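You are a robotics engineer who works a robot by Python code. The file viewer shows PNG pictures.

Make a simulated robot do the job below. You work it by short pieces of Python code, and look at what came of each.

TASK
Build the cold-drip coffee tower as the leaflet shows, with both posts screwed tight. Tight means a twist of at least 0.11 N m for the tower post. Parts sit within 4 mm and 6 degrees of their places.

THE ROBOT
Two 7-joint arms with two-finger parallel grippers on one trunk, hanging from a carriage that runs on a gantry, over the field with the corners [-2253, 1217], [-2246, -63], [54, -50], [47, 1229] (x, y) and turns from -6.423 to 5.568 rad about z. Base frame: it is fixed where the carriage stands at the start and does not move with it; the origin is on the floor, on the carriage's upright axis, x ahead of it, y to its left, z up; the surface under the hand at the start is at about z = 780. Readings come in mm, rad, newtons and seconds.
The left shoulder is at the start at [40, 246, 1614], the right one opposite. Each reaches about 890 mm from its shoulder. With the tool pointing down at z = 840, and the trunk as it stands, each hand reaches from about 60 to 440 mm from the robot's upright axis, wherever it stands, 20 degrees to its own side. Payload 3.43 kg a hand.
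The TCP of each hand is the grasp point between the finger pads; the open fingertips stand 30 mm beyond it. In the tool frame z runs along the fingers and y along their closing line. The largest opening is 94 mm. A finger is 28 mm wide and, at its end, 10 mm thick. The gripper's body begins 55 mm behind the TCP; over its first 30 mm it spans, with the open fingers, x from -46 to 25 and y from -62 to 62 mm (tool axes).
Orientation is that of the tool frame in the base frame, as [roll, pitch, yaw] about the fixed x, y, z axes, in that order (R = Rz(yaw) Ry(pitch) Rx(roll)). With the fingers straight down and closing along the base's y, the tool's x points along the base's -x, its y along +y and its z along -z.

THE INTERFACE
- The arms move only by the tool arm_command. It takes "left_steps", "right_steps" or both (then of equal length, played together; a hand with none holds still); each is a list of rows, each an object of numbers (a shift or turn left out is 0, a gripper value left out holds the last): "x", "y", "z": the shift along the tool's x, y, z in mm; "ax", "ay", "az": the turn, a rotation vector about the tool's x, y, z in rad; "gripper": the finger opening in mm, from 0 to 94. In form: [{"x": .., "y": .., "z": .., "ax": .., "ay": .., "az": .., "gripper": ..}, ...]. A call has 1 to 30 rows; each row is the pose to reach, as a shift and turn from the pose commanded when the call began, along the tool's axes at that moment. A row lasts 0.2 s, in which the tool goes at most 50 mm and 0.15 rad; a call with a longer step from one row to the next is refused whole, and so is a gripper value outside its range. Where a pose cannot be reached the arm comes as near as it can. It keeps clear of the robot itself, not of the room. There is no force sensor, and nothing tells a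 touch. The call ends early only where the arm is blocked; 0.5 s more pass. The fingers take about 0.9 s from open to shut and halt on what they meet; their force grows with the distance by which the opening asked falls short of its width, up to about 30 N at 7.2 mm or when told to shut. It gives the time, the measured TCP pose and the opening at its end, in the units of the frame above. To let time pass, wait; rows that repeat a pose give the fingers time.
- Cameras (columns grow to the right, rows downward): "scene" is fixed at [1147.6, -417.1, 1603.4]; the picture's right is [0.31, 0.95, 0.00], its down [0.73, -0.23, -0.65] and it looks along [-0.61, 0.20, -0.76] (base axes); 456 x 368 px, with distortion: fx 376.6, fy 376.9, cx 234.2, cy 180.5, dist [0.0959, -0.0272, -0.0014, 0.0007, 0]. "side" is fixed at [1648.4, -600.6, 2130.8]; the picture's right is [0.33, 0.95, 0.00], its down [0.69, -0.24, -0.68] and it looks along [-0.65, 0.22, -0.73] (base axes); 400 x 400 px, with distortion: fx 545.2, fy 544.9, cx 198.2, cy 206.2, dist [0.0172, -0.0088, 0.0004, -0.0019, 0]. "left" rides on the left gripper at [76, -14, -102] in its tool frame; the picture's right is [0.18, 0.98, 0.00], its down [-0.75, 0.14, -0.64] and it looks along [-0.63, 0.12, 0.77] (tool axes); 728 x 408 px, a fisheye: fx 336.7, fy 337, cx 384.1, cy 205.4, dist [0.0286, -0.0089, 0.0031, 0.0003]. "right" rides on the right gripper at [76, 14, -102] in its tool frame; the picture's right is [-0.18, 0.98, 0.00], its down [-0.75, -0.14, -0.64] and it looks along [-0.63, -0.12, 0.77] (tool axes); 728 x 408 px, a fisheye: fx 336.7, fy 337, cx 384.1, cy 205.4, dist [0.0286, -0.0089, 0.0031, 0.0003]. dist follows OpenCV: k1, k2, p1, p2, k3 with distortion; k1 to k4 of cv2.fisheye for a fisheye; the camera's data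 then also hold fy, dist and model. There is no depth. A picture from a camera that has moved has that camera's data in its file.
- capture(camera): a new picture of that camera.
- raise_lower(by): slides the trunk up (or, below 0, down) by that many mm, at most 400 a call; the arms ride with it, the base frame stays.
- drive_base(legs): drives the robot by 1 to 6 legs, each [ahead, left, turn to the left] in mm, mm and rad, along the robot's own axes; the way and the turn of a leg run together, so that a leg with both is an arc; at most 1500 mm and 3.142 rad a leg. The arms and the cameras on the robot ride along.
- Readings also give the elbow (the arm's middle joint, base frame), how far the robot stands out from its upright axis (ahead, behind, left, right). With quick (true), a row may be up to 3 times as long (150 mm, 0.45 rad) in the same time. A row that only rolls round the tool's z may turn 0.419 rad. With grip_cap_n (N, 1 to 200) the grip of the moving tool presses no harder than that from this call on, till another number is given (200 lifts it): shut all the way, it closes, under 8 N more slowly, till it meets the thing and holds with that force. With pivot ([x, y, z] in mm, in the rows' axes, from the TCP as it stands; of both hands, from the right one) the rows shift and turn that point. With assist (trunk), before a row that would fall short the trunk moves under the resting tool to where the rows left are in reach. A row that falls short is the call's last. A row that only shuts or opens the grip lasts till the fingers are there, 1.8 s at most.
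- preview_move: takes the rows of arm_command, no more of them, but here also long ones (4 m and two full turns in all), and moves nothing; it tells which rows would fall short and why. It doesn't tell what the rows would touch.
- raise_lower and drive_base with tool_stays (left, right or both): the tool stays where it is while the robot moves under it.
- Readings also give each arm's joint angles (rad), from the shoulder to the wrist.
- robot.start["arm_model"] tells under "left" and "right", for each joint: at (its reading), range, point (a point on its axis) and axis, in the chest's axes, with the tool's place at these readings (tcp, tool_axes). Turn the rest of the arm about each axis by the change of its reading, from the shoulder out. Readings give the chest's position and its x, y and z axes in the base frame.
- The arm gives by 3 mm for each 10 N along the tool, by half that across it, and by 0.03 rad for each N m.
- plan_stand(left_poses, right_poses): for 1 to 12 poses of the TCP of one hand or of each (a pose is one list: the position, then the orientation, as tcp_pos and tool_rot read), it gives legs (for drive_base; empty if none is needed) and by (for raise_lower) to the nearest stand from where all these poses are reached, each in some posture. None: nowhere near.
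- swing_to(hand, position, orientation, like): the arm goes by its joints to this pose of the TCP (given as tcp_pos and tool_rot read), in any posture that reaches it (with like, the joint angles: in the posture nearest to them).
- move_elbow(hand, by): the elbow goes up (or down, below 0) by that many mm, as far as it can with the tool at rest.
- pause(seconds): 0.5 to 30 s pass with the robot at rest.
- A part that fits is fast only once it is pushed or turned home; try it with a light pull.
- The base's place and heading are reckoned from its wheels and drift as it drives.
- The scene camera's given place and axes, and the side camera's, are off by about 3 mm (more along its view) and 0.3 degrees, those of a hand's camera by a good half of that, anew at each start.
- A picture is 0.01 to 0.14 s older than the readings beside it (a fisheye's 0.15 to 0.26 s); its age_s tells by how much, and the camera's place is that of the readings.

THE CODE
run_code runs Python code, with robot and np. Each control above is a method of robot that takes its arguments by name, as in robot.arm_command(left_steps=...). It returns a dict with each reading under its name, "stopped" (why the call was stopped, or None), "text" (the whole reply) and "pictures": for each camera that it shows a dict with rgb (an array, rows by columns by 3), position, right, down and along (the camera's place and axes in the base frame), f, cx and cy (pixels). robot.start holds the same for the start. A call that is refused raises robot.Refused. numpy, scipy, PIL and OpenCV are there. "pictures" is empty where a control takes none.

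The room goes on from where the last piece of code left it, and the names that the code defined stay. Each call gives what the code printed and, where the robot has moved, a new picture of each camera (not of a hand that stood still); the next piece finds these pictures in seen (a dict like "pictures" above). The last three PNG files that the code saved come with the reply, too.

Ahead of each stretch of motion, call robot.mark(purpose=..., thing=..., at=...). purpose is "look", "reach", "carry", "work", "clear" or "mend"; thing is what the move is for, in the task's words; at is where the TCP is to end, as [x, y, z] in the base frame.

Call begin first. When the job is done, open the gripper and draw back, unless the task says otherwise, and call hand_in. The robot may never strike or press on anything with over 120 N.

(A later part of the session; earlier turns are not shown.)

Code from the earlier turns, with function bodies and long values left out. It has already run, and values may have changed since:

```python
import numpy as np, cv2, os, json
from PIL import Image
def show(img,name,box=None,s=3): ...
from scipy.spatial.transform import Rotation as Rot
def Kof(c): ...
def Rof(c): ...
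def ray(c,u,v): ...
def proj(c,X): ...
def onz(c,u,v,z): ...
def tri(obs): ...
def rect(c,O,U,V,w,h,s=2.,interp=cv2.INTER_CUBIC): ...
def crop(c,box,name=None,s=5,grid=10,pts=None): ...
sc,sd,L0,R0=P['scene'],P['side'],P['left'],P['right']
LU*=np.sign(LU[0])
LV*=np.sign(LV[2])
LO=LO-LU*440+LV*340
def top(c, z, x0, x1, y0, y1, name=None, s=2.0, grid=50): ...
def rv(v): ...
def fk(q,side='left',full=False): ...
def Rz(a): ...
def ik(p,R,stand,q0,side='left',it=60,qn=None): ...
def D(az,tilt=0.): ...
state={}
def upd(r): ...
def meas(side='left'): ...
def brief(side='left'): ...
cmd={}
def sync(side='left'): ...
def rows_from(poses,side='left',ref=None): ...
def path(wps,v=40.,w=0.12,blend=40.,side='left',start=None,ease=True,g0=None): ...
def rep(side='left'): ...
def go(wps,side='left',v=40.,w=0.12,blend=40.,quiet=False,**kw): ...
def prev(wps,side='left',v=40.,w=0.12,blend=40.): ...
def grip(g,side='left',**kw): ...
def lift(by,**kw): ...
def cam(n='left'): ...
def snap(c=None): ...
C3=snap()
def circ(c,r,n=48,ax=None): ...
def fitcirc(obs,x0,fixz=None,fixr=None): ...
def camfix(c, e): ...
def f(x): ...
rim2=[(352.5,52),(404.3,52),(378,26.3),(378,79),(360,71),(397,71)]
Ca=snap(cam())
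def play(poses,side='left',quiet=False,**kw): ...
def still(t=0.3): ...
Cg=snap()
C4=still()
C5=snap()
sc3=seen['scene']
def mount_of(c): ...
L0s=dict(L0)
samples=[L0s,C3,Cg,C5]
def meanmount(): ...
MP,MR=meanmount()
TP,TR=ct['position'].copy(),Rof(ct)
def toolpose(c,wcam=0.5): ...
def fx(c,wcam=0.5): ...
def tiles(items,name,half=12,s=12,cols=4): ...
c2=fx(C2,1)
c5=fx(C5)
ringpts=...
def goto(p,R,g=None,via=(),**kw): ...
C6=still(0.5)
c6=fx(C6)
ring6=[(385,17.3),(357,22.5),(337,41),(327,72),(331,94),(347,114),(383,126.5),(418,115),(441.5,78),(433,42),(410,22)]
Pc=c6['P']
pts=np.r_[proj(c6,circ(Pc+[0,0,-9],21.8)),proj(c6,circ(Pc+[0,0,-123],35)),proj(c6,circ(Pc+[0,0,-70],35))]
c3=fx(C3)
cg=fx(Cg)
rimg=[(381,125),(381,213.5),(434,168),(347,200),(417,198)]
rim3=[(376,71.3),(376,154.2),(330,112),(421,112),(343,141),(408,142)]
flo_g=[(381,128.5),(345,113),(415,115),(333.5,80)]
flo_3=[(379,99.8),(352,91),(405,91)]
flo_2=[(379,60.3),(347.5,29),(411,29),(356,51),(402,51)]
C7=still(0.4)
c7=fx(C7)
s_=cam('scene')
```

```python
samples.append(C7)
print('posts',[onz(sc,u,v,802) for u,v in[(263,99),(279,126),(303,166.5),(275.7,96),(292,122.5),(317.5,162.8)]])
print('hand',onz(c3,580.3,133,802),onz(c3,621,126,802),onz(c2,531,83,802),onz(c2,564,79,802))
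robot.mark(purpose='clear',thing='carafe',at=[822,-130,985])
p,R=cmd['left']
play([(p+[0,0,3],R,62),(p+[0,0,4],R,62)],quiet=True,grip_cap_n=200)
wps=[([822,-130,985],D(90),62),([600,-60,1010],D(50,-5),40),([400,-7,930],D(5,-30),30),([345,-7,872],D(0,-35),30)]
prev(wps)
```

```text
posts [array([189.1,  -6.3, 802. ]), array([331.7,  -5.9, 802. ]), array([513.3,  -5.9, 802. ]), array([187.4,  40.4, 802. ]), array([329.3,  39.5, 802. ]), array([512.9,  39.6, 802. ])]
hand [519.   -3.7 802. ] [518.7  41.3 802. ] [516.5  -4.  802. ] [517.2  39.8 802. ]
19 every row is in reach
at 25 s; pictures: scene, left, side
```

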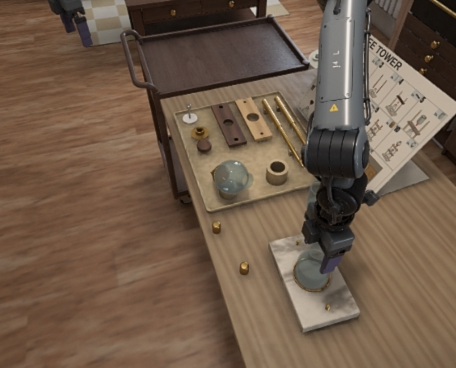

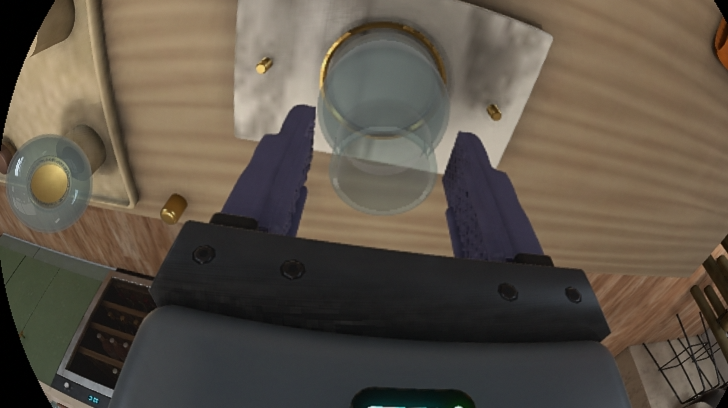

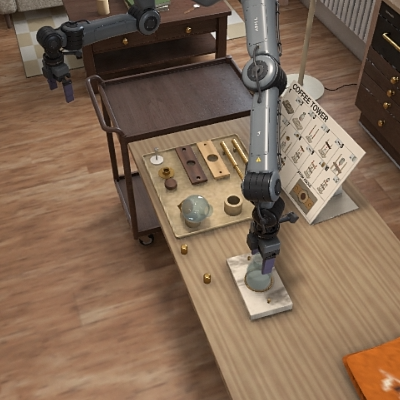

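```python
robot.mark(purpose='reach',thing='tower post',at=[320,-5,818])
wps=[([822,-130,990],D(90),62),([600,-60,1010],D(50,-5),40),([420,-5,925],D(5,-30),30),([357,-5,871],D(0,-35),30)]
go(wps,blend=30); print(state['left_elbow'])
```

```text
t 28.8 tcp [357.3  -6.  869.6] meas-cmd [ 0.3 -1.  -1.4] rot err mrad [-2.1 -2.9 -0.5] grip 29.7 q [0.356, 1.189, -1.669, 1.726, -0.433, 0.087, -0.206] chest z 1491.8
[588.0, 100.5, 1348.2]
at 29 s; pictures: scene, left, side
```

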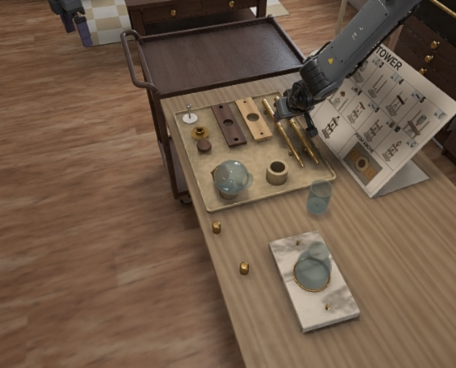

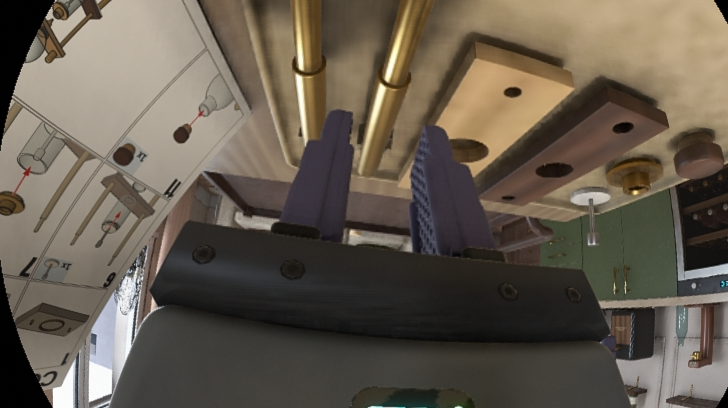

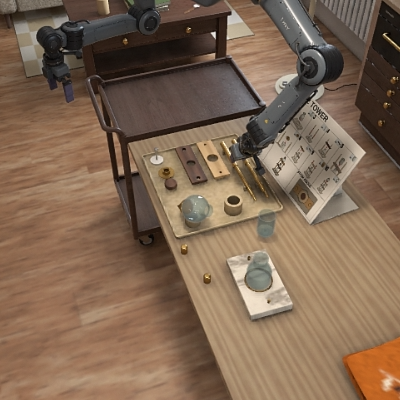

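```python
C8=snap(); c8=fx(C8); samples.append(C8); sc4=seen['scene']; print(mount_of(C8))
crop(C8,(270,0,470,200),'a.png',6,10)
crop(C8,(420,20,728,260),'b.png',4.5,20)
Image.fromarray(rect(c8,LO+LU*10-LV*50,LU,-LV,220,300,4.2)).save('c.png')
```

```text
(array([  75.8,  -16.4, -104.5]), array([[ 0.2,  1. , -0. ],
       [-0.8,  0.1, -0.6],
       [-0.6,  0.1,  0.8]]))
at 29 s; pictures: a.png, b.png, c.png
```

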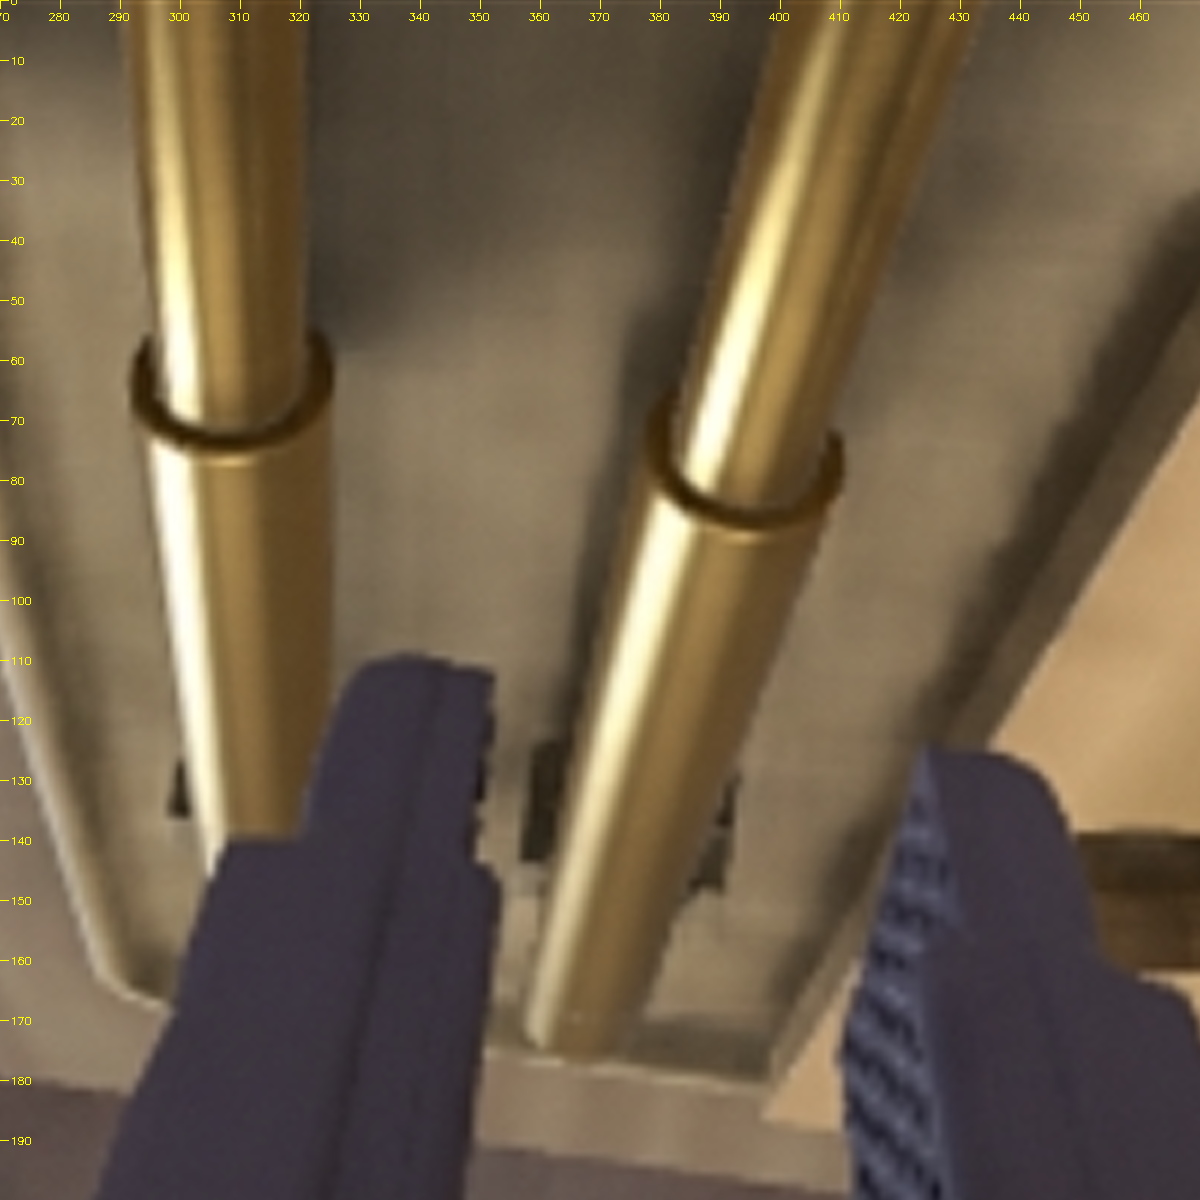

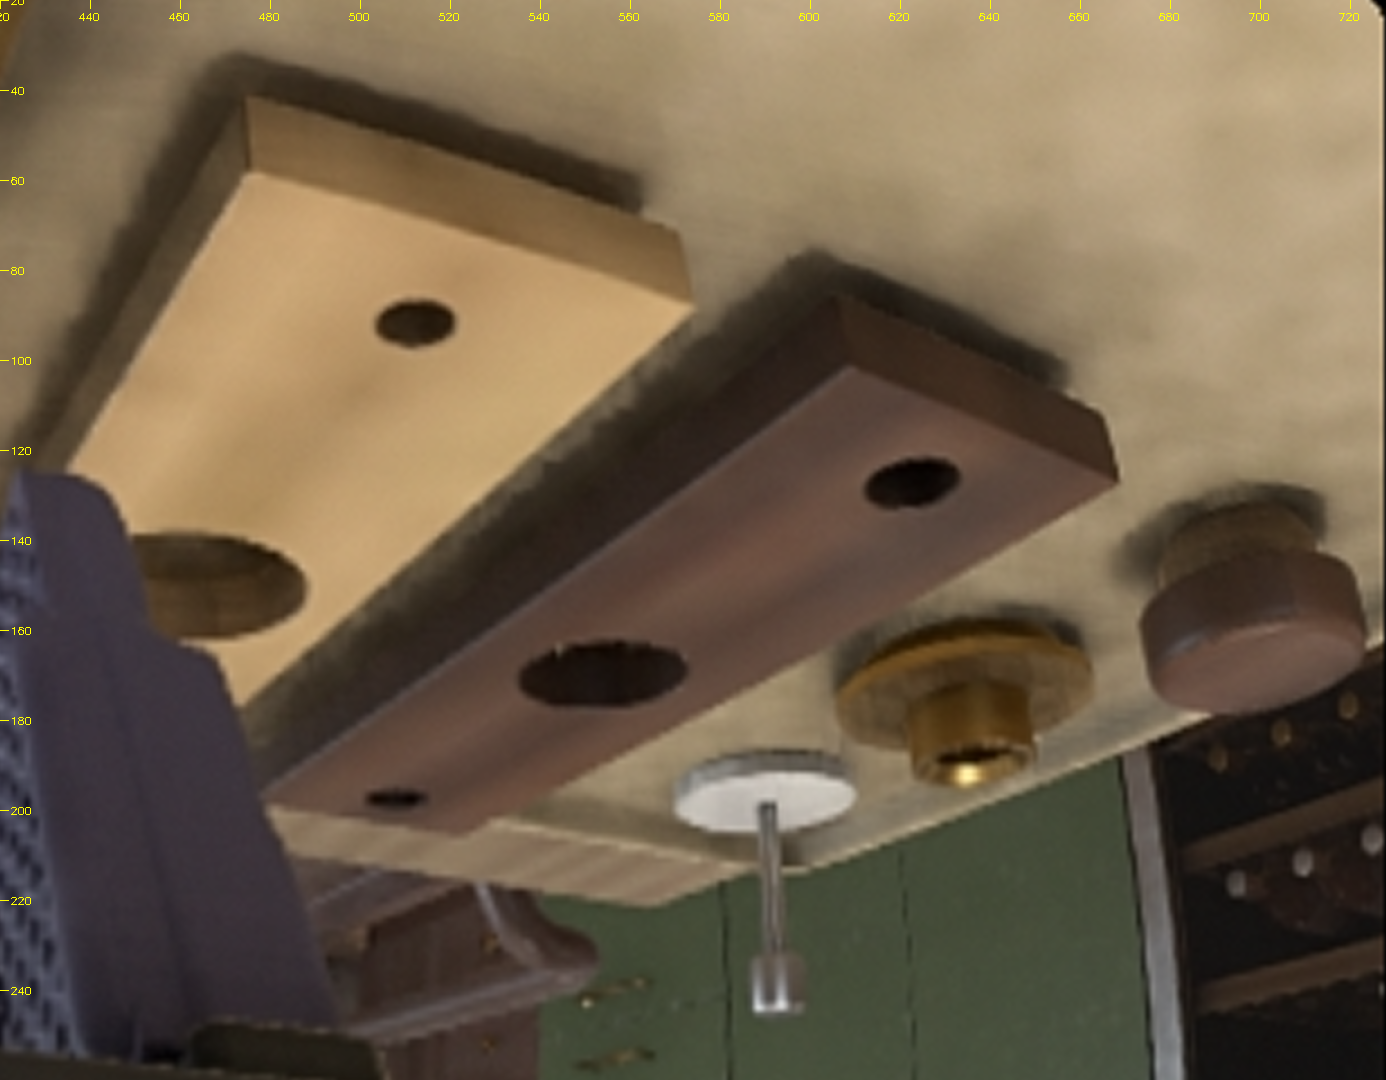

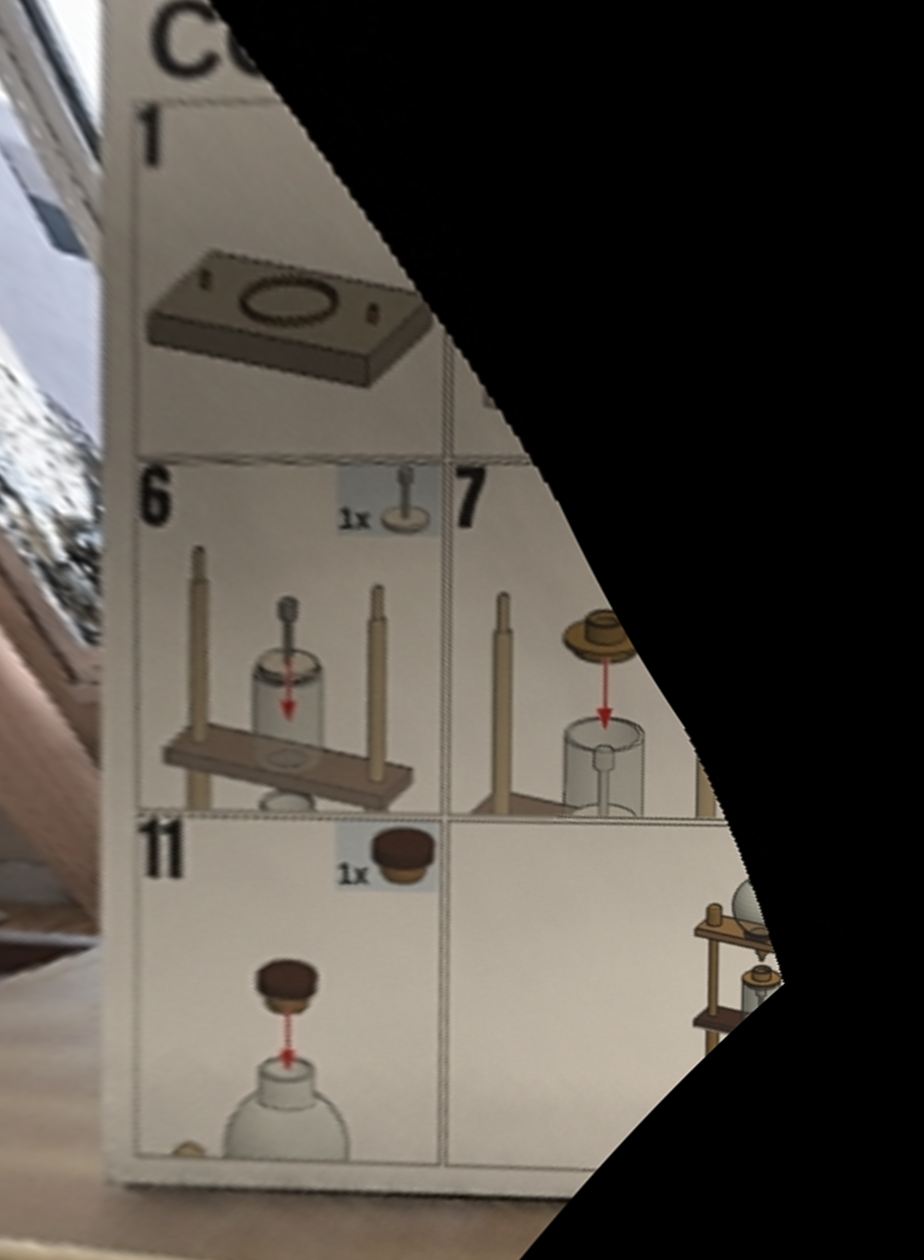

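```python
samples.pop()
r=robot.capture(camera='left'); print(r.keys()); print(r['pictures']['left']['position'],C8['position'])
print(open('now.json').read()[:1500])
for w in (0,1):
    c=fx(C8,w); print(c['P'],Rot.from_matrix(c['R']@cmd['left'][1].T).as_rotvec()*1000)
c8=fx(C8,1)
for k,o in {'stepA':[(c8,394.3,74.5),(sc,279,126)],'stepB':[(c8,309,62),(sc,292,122.5)],'endA':[(c8,366.5,167.5),(sc,263,100)],
 'Lhole+':[(c8,512.3,91.7),(sc,261.3,133)],'Lmid':[(c8,465,149.5),(sc,252.4,116.7)],
 'Dhole+':[(c8,623,127.3),(sc3,235.8,138.8)],'Dmid':[(c8,554.2,169.5),(sc3,227.8,122)],'Dhole-':[(c8,508.3,197.3),(sc3,220.5,106.4)],
 'Dc1':[(c8,609,101.3),(sc3,246.3,140.6)],'Dc2':[(c8,668.7,127),(sc3,229,145)],'Lc1':[(c8,476,58),(sc3,271.8,135)],'Lc2':[(c8,574,87.7),(sc3,255,139.2)],
 'filterdisc':[(c8,590.7,197.5),(sc3,189.5,117.5)],'filtertop':[(c8,593,243.5),(sc3,188.3,104.3)],'lidtop':[(c8,636.5,189.5),(sc3,199.3,129.3)],'stoptop':[(c8,700.5,168),(sc3,203.7,144)]}.items():
    print(k,*tri(o))
for z in (800,803,806):
    print(z,onz(c8,394.3,74.5,z),onz(c8,366.5,167.5,z),onz(c8,416,2,z),'dia',np.linalg.norm(onz(c8,378,72,z)-onz(c8,410.7,77,z)),np.linalg.norm(onz(c8,383.3,72.5,z)-onz(c8,407,76,z)))
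```

```text
dict_keys(['stopped', 'text', 'taken', 'pictures'])
[479.2  10.4 912. ] [479.2  10.4 912. ]
{"scene": "pics/031_scene", "right": "pics/031_right", "left": "pics/031_left", "side": "pics/031_side"}
[357.3  -6.  869.6] [-2.1 -2.9 -0.5]
[357.6  -3.2 872.6] [-5.6 -2.2  2.1]
stepA [331.9  -5.9 801.5] [0.4, 0.4]
stepB [325.4  41.5 797.1] [0.9, 0.9]
endA [191.5  -6.6 800.7] [0.9, 0.9]
Lhole+ [343.5 -69.9 802.5] [1.2, 1.2]
Lmid [266.1 -71.7 804.5] [0.2, 0.2]
Dhole+ [ 344.9 -153.8  803.5] [1.1, 1.1]
Dmid [ 263.8 -154.1  803.6] [1.1, 1.1]
Dhole- [ 183.3 -154.2  804.7] [1.4, 1.4]
Dc1 [ 361.4 -125.5  802.5] [1.0, 1.0]
Dc2 [ 363.5 -181.7  803.5] [1.6, 1.6]
Lc1 [360.3 -41.5 800.9] [1.3, 1.3]
Lc2 [363.1 -98.  802.8] [1.7, 1.7]
filterdisc [ 190.5 -263.   790.7] [1.1, 1.1]
filtertop [ 191.3 -261.8  844.5] [0.9, 0.9]
lidtop [ 272.1 -249.9  807. ] [1.8, 1.8]
stoptop [ 343.  -254.6  809.8] [1.2, 1.2]
800 [330.6  -6.2 800. ] [187.8  -6.2 800. ] [383.3  -5.8 800. ] dia 17.83618075716723 12.892820844834425
803 [334.5  -5.8 803. ] [195.5  -5.8 803. ] [385.8  -5.4 803. ] dia 17.365650414784216 12.552699633404949
806 [338.3  -5.3 806. ] [203.1  -5.3 806. ] [388.3  -4.9 806. ] dia 16.895120072401202 12.212578421975469
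at 29 s; pictures: none, as the robot has not moved
```

```python
upd(robot.pause(seconds=0.5)); rep()
Cx=snap(cam()); print(mount_of(Cx)[0],Cx['position'],fx(Cx,1)['P'])
print(np.abs(Cx['rgb'].astype(float)-C8['rgb']).mean())
```

```text
t 29.3 tcp [357.7  -6.  869.9] meas-cmd [ 0.7 -1.  -1.1] rot err mrad [-2.1 -3.9  0.5] grip 29.7 q [0.356, 1.19, -1.669, 1.728, -0.433, 0.087, -0.206] chest z 1491.8
[  75.8  -16.3 -104.6] [479.6  10.4 912.5] [358.1  -3.3 873. ]
5.37662613122172
at 29 s; pictures: scene, side
```

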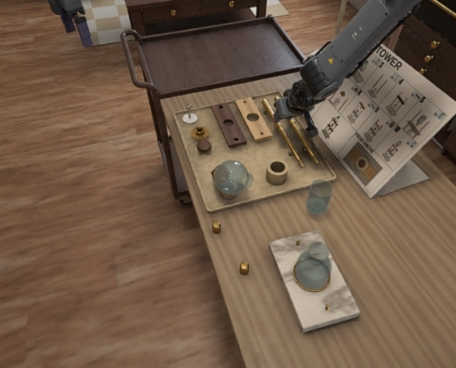

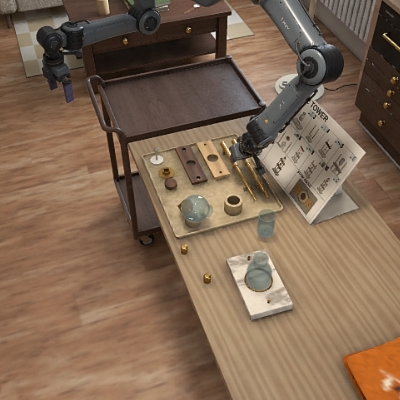

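```python
obs={'C5':(C5,(280.8,55.6),(478.8,95.7)),'C6':(C6,(267.3,59),(494.3,105.3)),'C7':(C7,(260.6,69.3),(494.8,116.3))}
for w in (0,1):
    for k,(C,a,b) in obs.items():
        c=fx(C,w); print(w,k,onz(c,*a,819),onz(c,*b,819),mount_of(C)[0],Rot.from_matrix(MR.T@mount_of(C)[1]).as_rotvec()*1000)
# joint-model check
def fkb(q,st=state):
    p,R=fk(q); A=np.array(st['chest axes']).T; return A@p+st['chest position'],A@R
p,R=fkb(state['left_joint angles']); print('model',p,Rot.from_matrix(R@cmd['left'][1].T).as_rotvec()*1000)
for C in (L0s,C3,Cg,C4,C5,C6,C7,C8): 
    d=np.array(C['position'])-(C['tcp']+C['Rt']@np.array([76.2,-14.2,-102])); print(d, np.round(C['tcp']))
print(os.listdir('pics')[-6:])
```

```text
0 C5 [ 741.  -130.7  819. ] [ 903.3 -136.3  819. ] [  77.6  -13.2 -102.3] [ 0.3 -1.8 -0.6]
0 C6 [ 741.7 -127.8  819. ] [ 904.9 -133.3  819. ] [  76.1  -15.2 -102.8] [ 1.3 -1.6  0.6]
0 C7 [ 741.  -129.1  819. ] [ 903.3 -134.8  819. ] [  76.5  -15.2 -103.8] [1.8 1.7 2.2]
1 C5 [ 741.  -129.9  819. ] [ 903.4 -135.5  819. ] [  77.6  -13.2 -102.3] [ 0.3 -1.8 -0.6]
1 C6 [ 739.8 -128.7  819. ] [ 903.6 -134.3  819. ] [  76.1  -15.2 -102.8] [ 1.3 -1.6  0.6]
1 C7 [ 738.9 -131.   819. ] [ 902.8 -136.5  819. ] [  76.5  -15.2 -103.8] [1.8 1.7 2.2]
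model [357.5  -5.6 870.2] [-3.9 -4.6  1.5]
[-1.4  1.3  0. ] [ 463.   32. 1059.]
[-0.3  0.9 -0.1] [ 434. -162.  940.]
[ 0.1  1.3 -0.6] [ 424. -163.  907.]
[-1.9 -0.5  1.2] [ 703. -126. 1035.]
[1.  1.4 0.3] [ 821. -128.  975.]
[-1.  -0.1  0.8] [ 822. -132.  939.]
[-1.   0.3  1.8] [ 824. -129.  928.]
[1.1 2.2 2.2] [357.  -6. 870.]
['035_scene.png', '001_scene.json', '000_right.json', '000_side.png', '031_right.json', '019_scene.png']
at 29 s; pictures: none, as the robot has not moved
```

```python
MP=np.array([76.4,-14.2,-102.2])
samples=[L0s,C3,Cg,C5,C6,C7,C8]; MR=meanmount()[1]
def rel(delta,Rn=None,g=None,via=(),**kw):
    p,R=cmd['left']
    return go([(p+np.array(d,float),None,g) for d in via]+[(p+np.array(delta,float),Rn if Rn is not None else R,g)],**kw)
c=fx(C8,0); A=onz(c,394.3,74.5,800); print(A-c['P'])
robot.mark(purpose='reach',thing='tower post',at=[321,-8.6,818])
rel([-36,-2.7,-52],via=[[-14,-2.7,-20]],v=14,blend=8)
C9=still(0.4); c9=fx(C9,0)
crop(C9,(280,0,500,240),'a.png',5,10)
```

```text
[-23.1  -2.2 -69.6]
t 31.1 tcp [320.9  -8.6 818.6] meas-cmd [-0.1 -0.9 -0.4] rot err mrad [-2.1 -2.9  0.5] grip 30.0 q [0.295, 1.019, -1.676, 1.569, -0.375, 0.068, -0.213] chest z 1491.9
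at 31 s; pictures: scene, left, side, a.png
```

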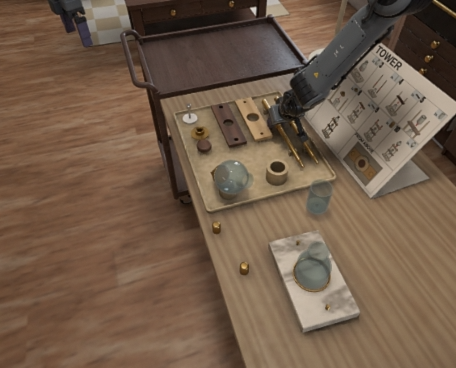

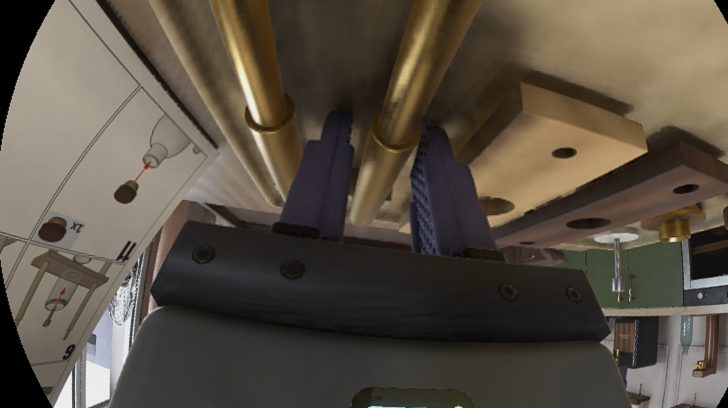

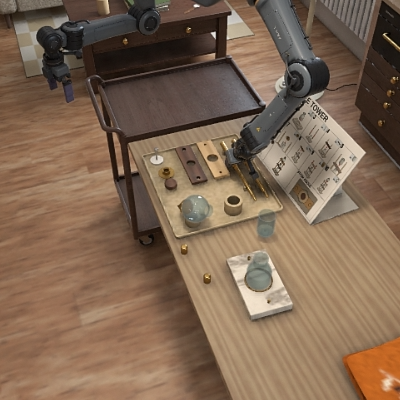

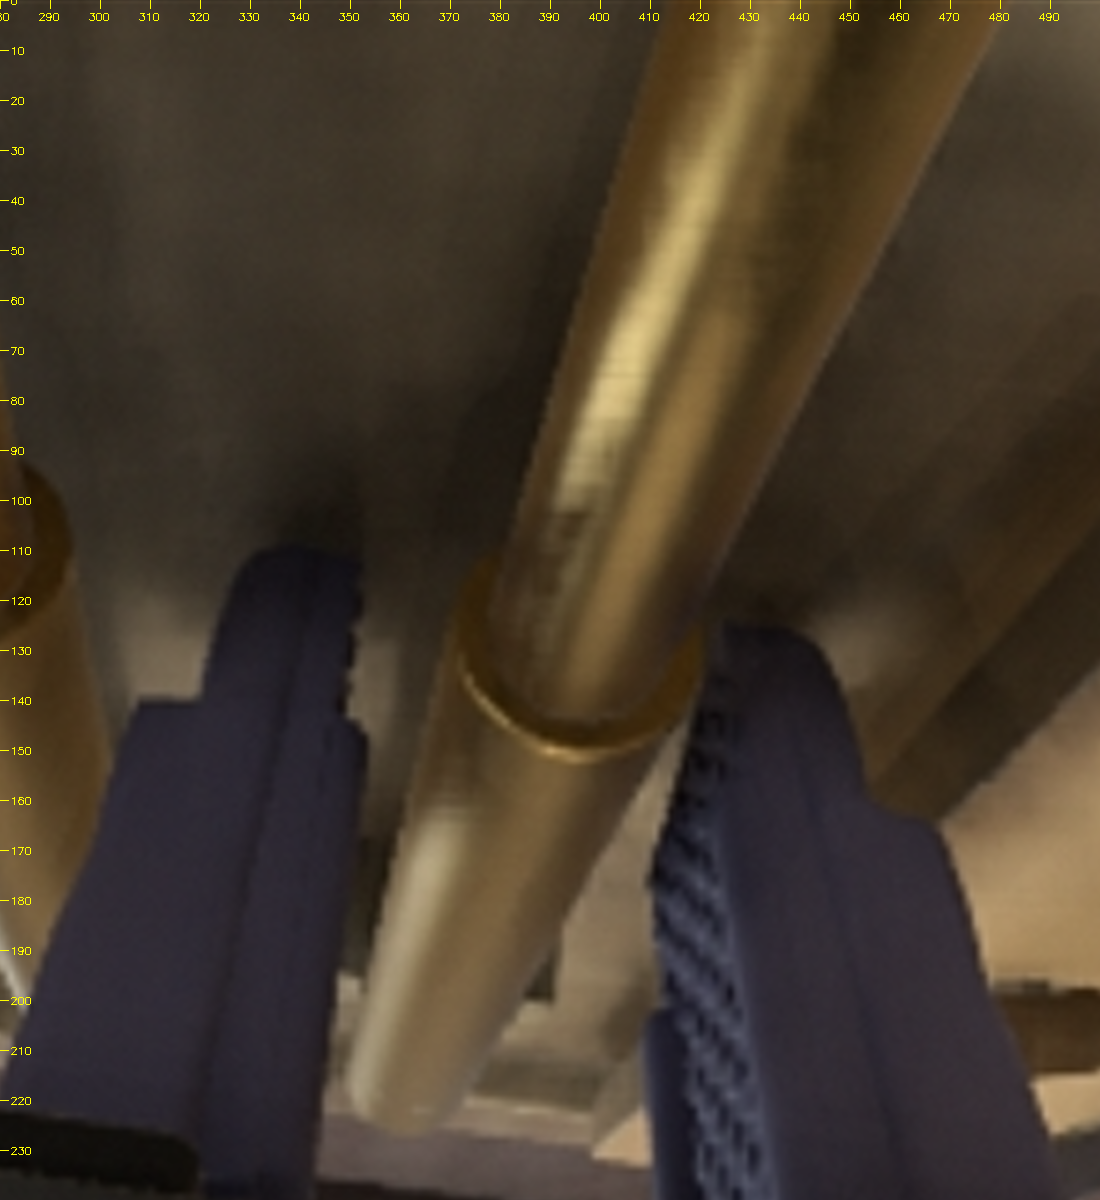

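```python
c8=fx(C8,0)
st_,e=tri([(c9,396,128.3),(c8,394.3,73.5)]); print('step',st_,e,st_-c9['P'])
en_,e=tri([(c9,361.3,216.3),(c8,366.5,167.5)]); print('end',en_,e,en_-c9['P'])
def angdia(c,a,b):
    return np.arccos(ray(c,*a)[1]@ray(c,*b)[1])
print('dia step',angdia(c9,(371,126),(420.5,131))*np.linalg.norm(st_-c9['position']),'dia end',angdia(c9,(350.3,215),(372.3,218))*np.linalg.norm(en_-c9['position']))
print('thin',angdia(c9,(378,124),(415,131))*np.linalg.norm(st_-c9['position']))
print(mount_of(C9)[0])
```

```text
step [343.4  -7.7 806.3] [0.6, 0.6] [ 22.5   0.9 -12.3]
end [212.1  -7.6 806.5] [0.7, 0.7] [-108.8    1.   -12.1]
dia step 16.3548210999424 dia end 15.497048063547313
thin 12.375516170779541
[  75.1  -16.3 -102. ]
at 31 s; pictures: none, as the robot has not moved
```

```python
grip(0)
C10=still(0.3)
robot.mark(purpose='carry',thing='tower post',at=[888,-135,945])
rel([0,0,60],v=20)
C11=still(0.3)
Image.fromarray(np.hstack([crop(C10,(320,0,490,240),None,4,20),crop(C11,(320,0,490,240),None,4,20)])).save('a.png')
```

```text
t 32.0 tcp [322.1 -10.2 818.7] meas-cmd [ 1.1 -2.5 -0.3] rot err mrad [-2.1  4.1  2.5] grip 17.1 q [0.297, 1.018, -1.674, 1.562, -0.38, 0.082, -0.211] chest z 1491.8
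t 33.5 tcp [321.3  -7.9 878.7] meas-cmd [ 0.3 -0.2 -0.3] rot err mrad [-1.3  2.1  1.9] grip 17.0 q [0.319, 1.171, -1.651, 1.803, -0.424, 0.003, -0.178] chest z 1491.8
at 33 s; pictures: scene, left, side, a.png
```

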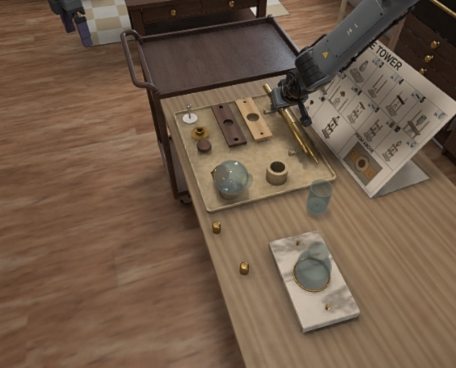

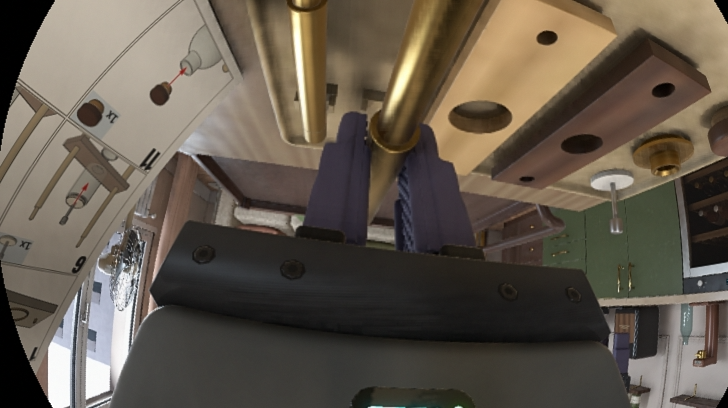

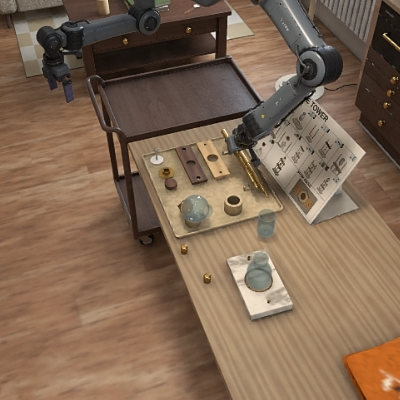

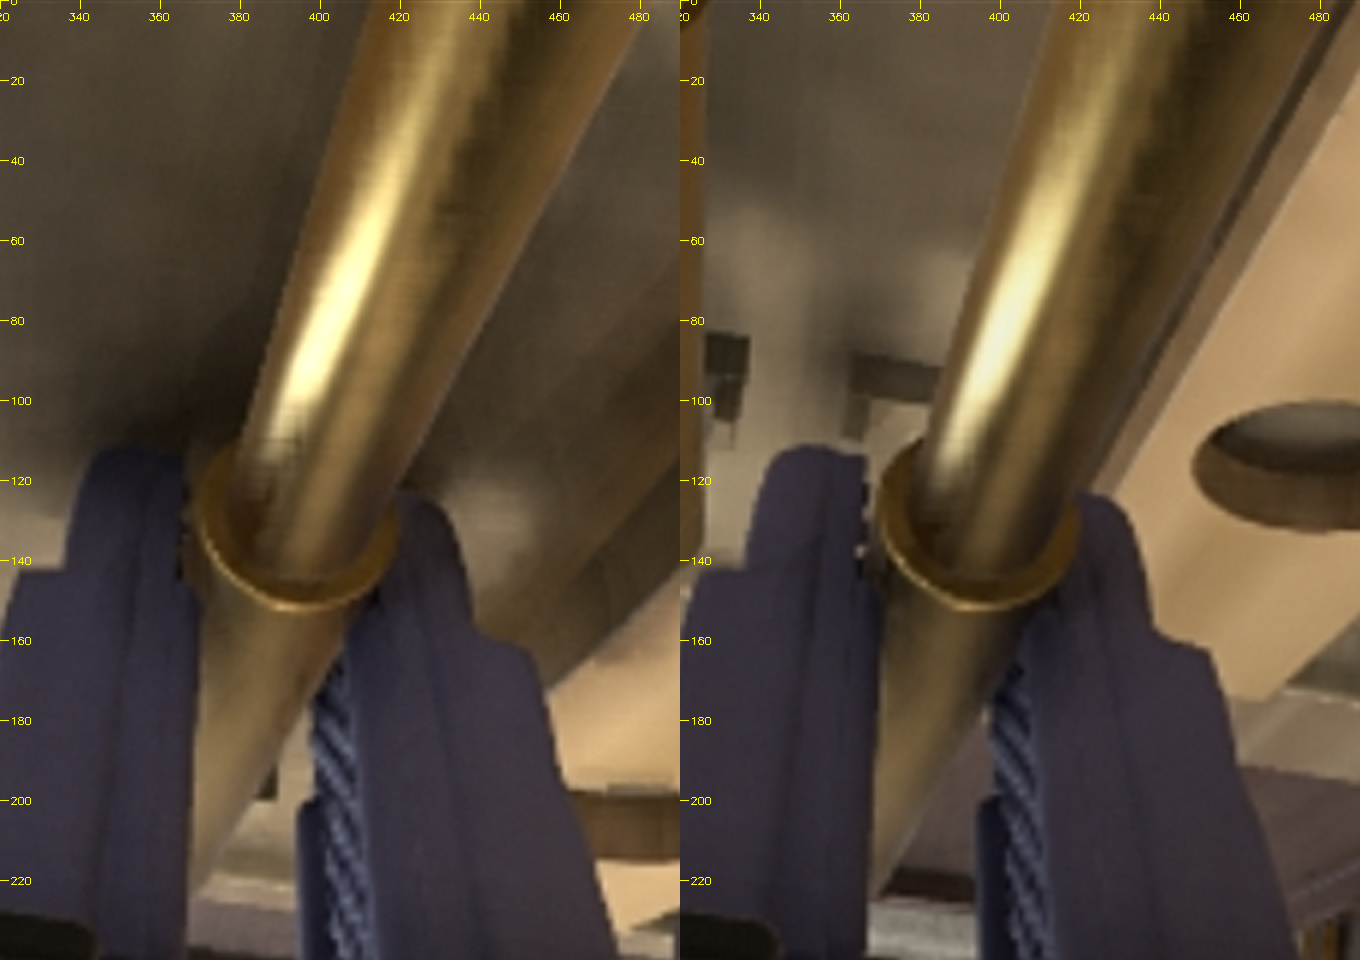

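```python
CT=dict(C11); CT['position']=TP; CT['right'],CT['down'],CT['along']=TR   # the camera in the tool frame
def stepfit(l,r,dia=18.):
    a=ray(CT,*l)[1]; b=ray(CT,*r)[1]; m=(a+b)/np.linalg.norm(a+b)
    return TP+m*dia/2/np.tan(np.arccos(a@b)/2)
St=stepfit((370.3,124),(420.2,132)); print('step tool',St)
c10=fx(C10,0.3); u=c10['R'].T@np.array([1.,0,0]); print(u*100,np.degrees(np.arctan2(-u[2],u[0])))
u[1]=0; u/=np.linalg.norm(u)
for Lb in (138,142,146): print(Lb,proj(CT,St-u*Lb))
pts=np.r_[proj(CT,circ(St,9,ax=u)),proj(CT,circ(St-u*142,9,ax=u)),proj(CT,circ(St+u*50,6.5,ax=u)),proj(CT,circ(St-u*70,9,ax=u))]
Image.fromarray(np.hstack([crop(C11,(320,0,490,240),None,4,20,pts),crop(C9,(320,0,490,240),None,4,20,pts)])).save('a.png')
print(tri([(fx(C9,0.3),396,128.3),(sc,279,126)]),tri([(fx(C9,0.3),361.3,216.3),(sc,263,100)]))
s_=seen['scene']; c11=fx(C11,0.3)
crop(s_,(240,40,350,180),'b.png',8,10,pts=proj(s_,np.array([c11['P']+c11['R']@(St+u*t) for t in (-142,0,150,184)])))
```

```text
step tool [21.6  0.5  5.4]
[ 81.7   0.3 -57.7] 35.218922017777594
138 [361.7 213.4]
142 [361.2 214.6]
146 [360.8 215.7]
(array([335.1,  -8. , 803.5]), [1.5, 1.5]) (array([195.1,  -8.6, 802.7]), [0.1, 0.1])
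at 33 s; pictures: a.png, b.png
```

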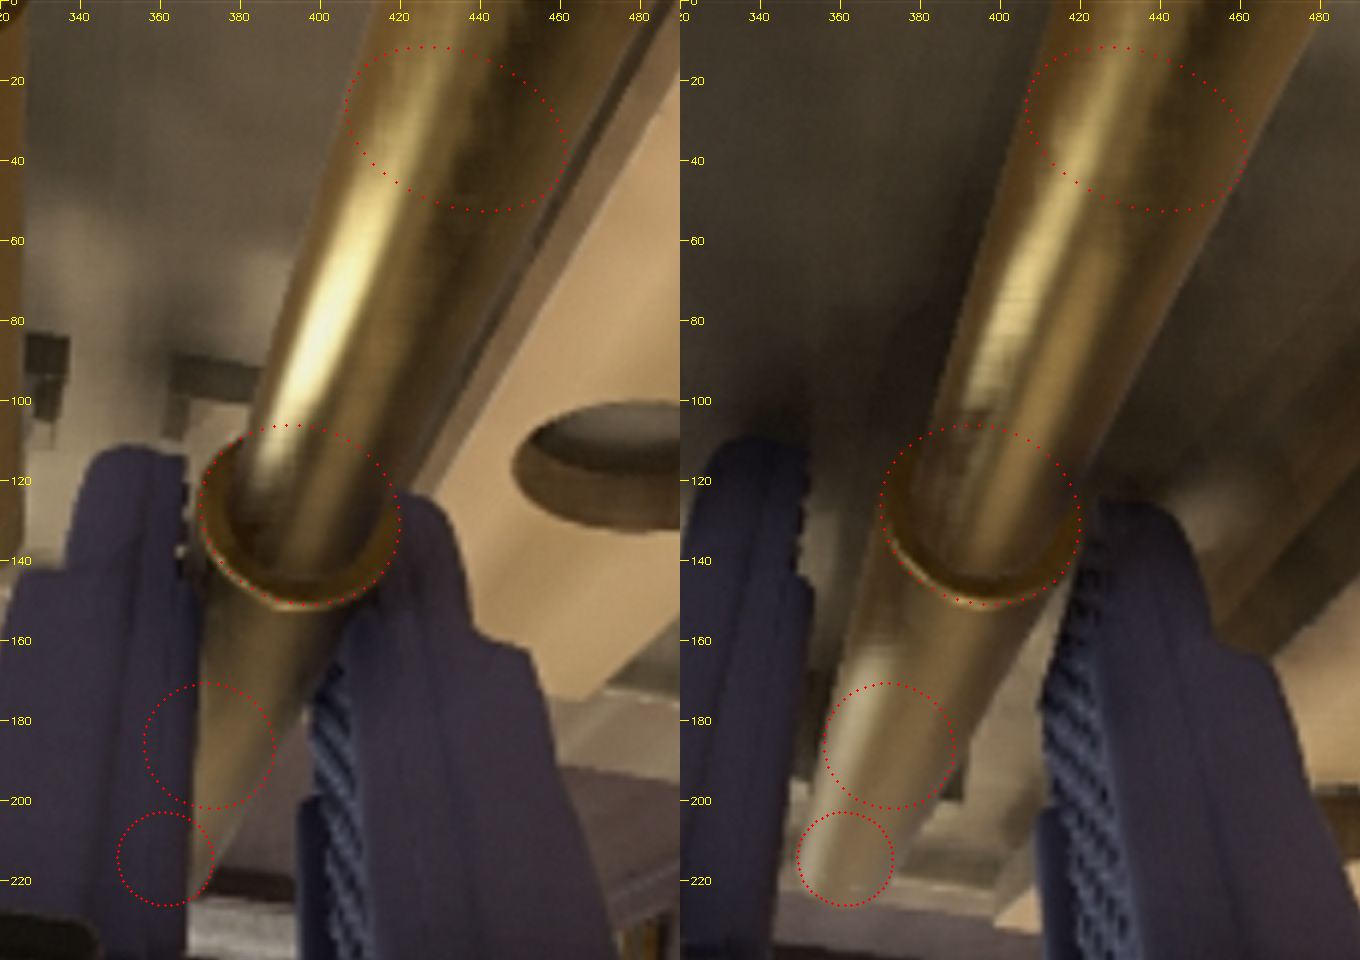

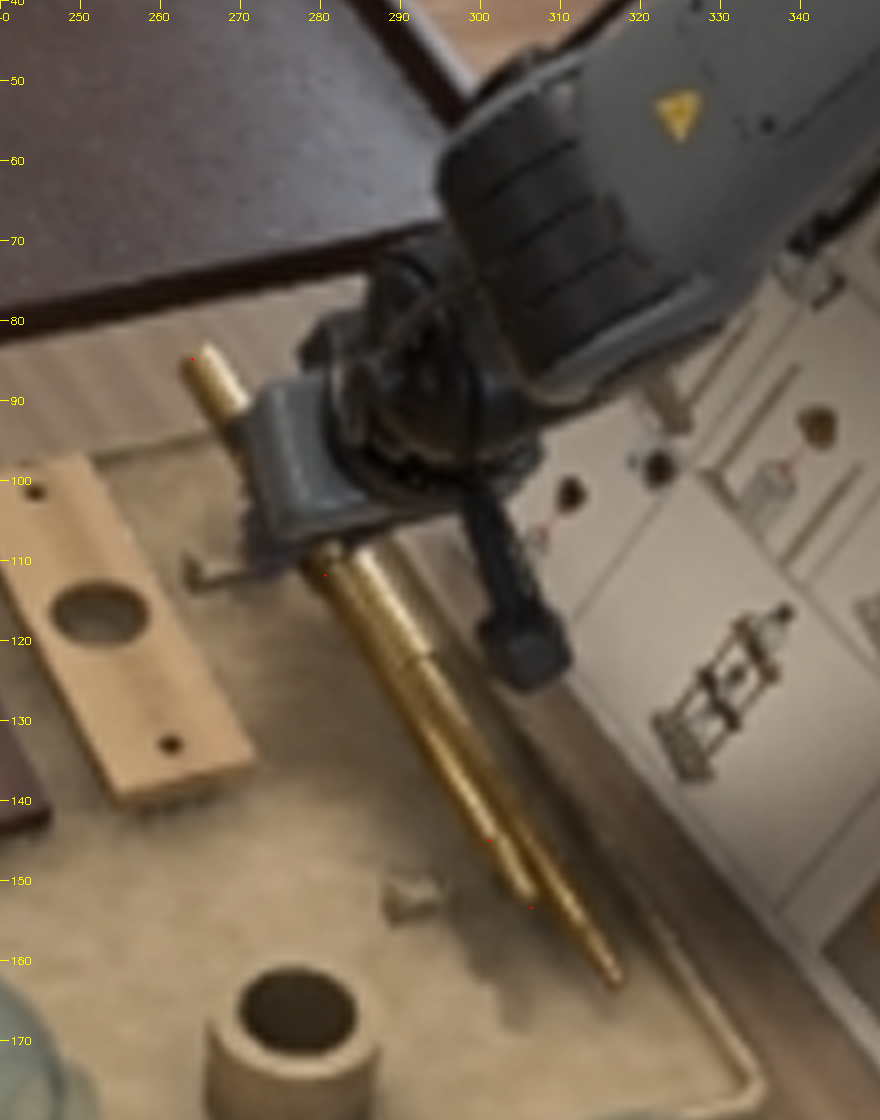

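```python
foot_t=St-u*142; tiltP=90-np.degrees(np.arctan2(-u[2],u[0])); print(foot_t,tiltP)
def postpose(F,az): 
    R=D(az,tiltP); return np.array(F,float)-R@foot_t,R
studF=np.array([902.6,-134.3,821.5]); studN=np.array([741.3,-128.8,821.5])
az0=-10
Fh=studF-15.5*D(az0,tiltP)[:,1]+[0,0,12+70]
pH,RH=postpose(Fh,az0); print(pH)
wps=[([400,-15,960],D(0,-20),None),([560,-30,1060],D(-3,25),None),([740,-50,1085],D(-8,tiltP),None),(pH+[-10,25,25],RH,None),(pH,RH,None)]
prev(wps)
ps=path(wps)
print(len(ps)); print(np.array([p+R@foot_t for p,R,g in ps]))
```

```text
[-94.4   0.5  87.3] 54.78107798222241
[ 888.7 -115.6 1031. ]
21 every row is in reach
21
[[ 204.9   -9.2  868. ]
 [ 229.5  -11.3  881.7]
 [ 259.1  -13.7  897.4]
 [ 289.1  -15.7  907.8]
 [ 319.5  -17.4  912.1]
 [ 351.   -19.1  914.5]
 [ 383.8  -20.8  917.9]
 [ 417.8  -22.6  922.5]
 [ 452.9  -24.6  928.4]
 [ 489.8  -26.8  935.1]
 [ 532.7  -30.   939.8]
 [ 581.7  -34.5  942.3]
 [ 632.8  -39.6  944.9]
 [ 684.1  -44.9  949.1]
 [ 733.5  -51.1  953. ]
 [ 776.5  -59.4  952.1]
 [ 813.5  -69.7  945.6]
 [ 849.3  -80.4  938.1]
 [ 880.8  -93.6  927.6]
 [ 901.1 -108.7  913.9]
 [ 905.3 -119.   903.5]]
at 33 s; pictures: scene, side
```

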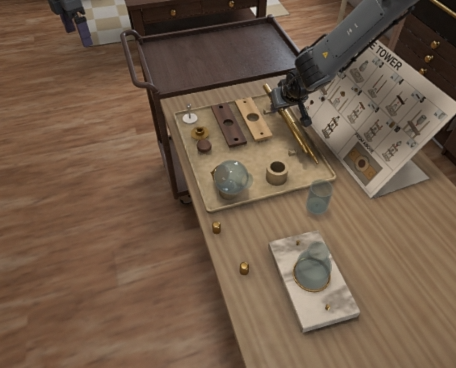

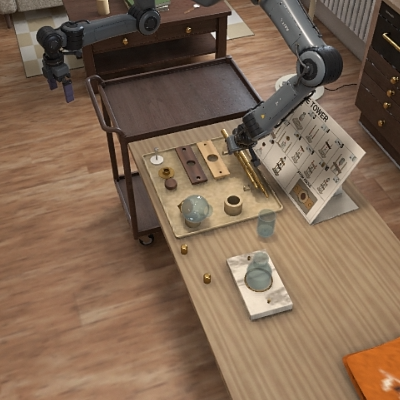

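```python
robot.mark(purpose='carry',thing='tower post',at=[886,-131,945])
play(ps); print(state['left_elbow'])
C12=still(0.4)
lift(-70)
```

```text
t 38.1 tcp [ 889.9 -115.3 1029.6] meas-cmd [ 1.2  0.3 -1.4] rot err mrad [ 2.1 -0.2  5.5] grip 17.0 q [0.522, 1.377, -1.381, 1.365, -0.007, -0.731, -0.913] chest z 1493.9
[607.9, 106.1, 1413.8]
stopped None []
t 39.5 tcp [ 890.8 -115.3  959.9] meas-cmd [ 2.1  0.3 -1.1] rot err mrad [1.1 0.9 4.8] grip 17.0 q [0.552, 1.381, -1.414, 1.367, -0.009, -0.73, -0.904] chest z 1424.0
at 39 s; pictures: scene, right, left, side
```

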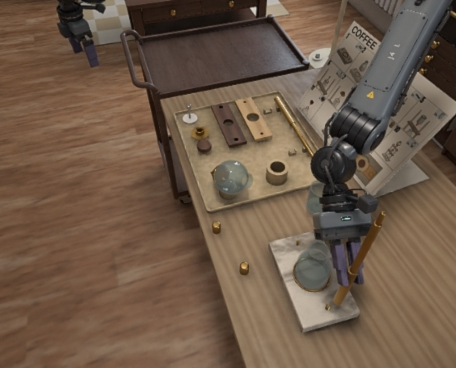

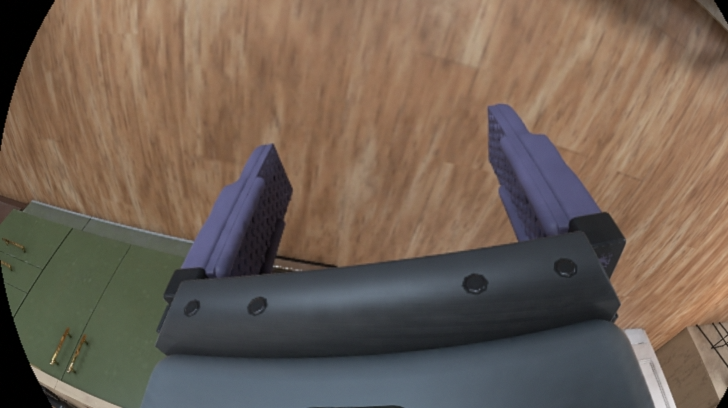

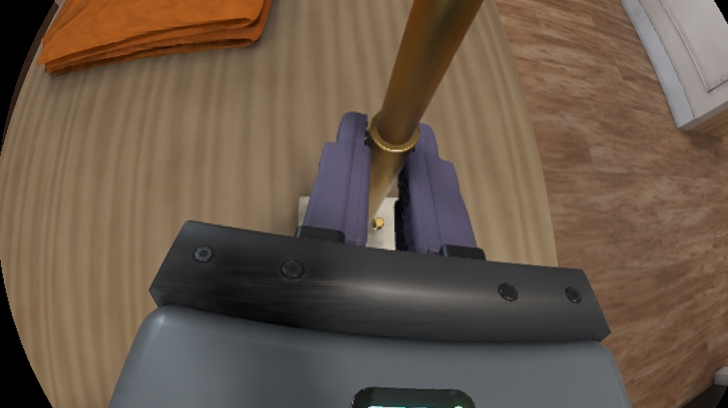

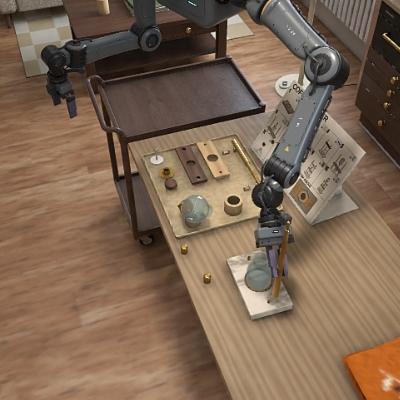

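```python
C13=snap(); c13=fx(C13,0.3); print(mount_of(C13)[0])
pts=np.r_[proj(CT,circ(St,9,ax=u)),proj(CT,circ(foot_t,9,ax=u))]
a=crop(C13,(345,190,405,250),None,12,5,pts); 
s_=seen['scene']
F=c13['P']+c13['R']@foot_t; print('foot',F,'axis',c13['R']@u*1000)
b=crop(s_,(310,270,370,330),None,12,5,pts=np.r_[proj(s_,circ(F,9)),proj(s_,circ(studF,3.3,12))])
Image.fromarray(np.hstack([a,b])).save('a.png')
Image.fromarray(np.hstack([crop(C13,(345,90,445,250),None,6,10,pts),crop(C12,(345,90,445,250),None,6,10,pts)])).save('b.png')
```

```text
[  76.4  -15.8 -103.4]
foot [ 907.1 -118.   832.6] axis [   0.6   -1.2 1000. ]
at 39 s; pictures: a.png, b.png
```

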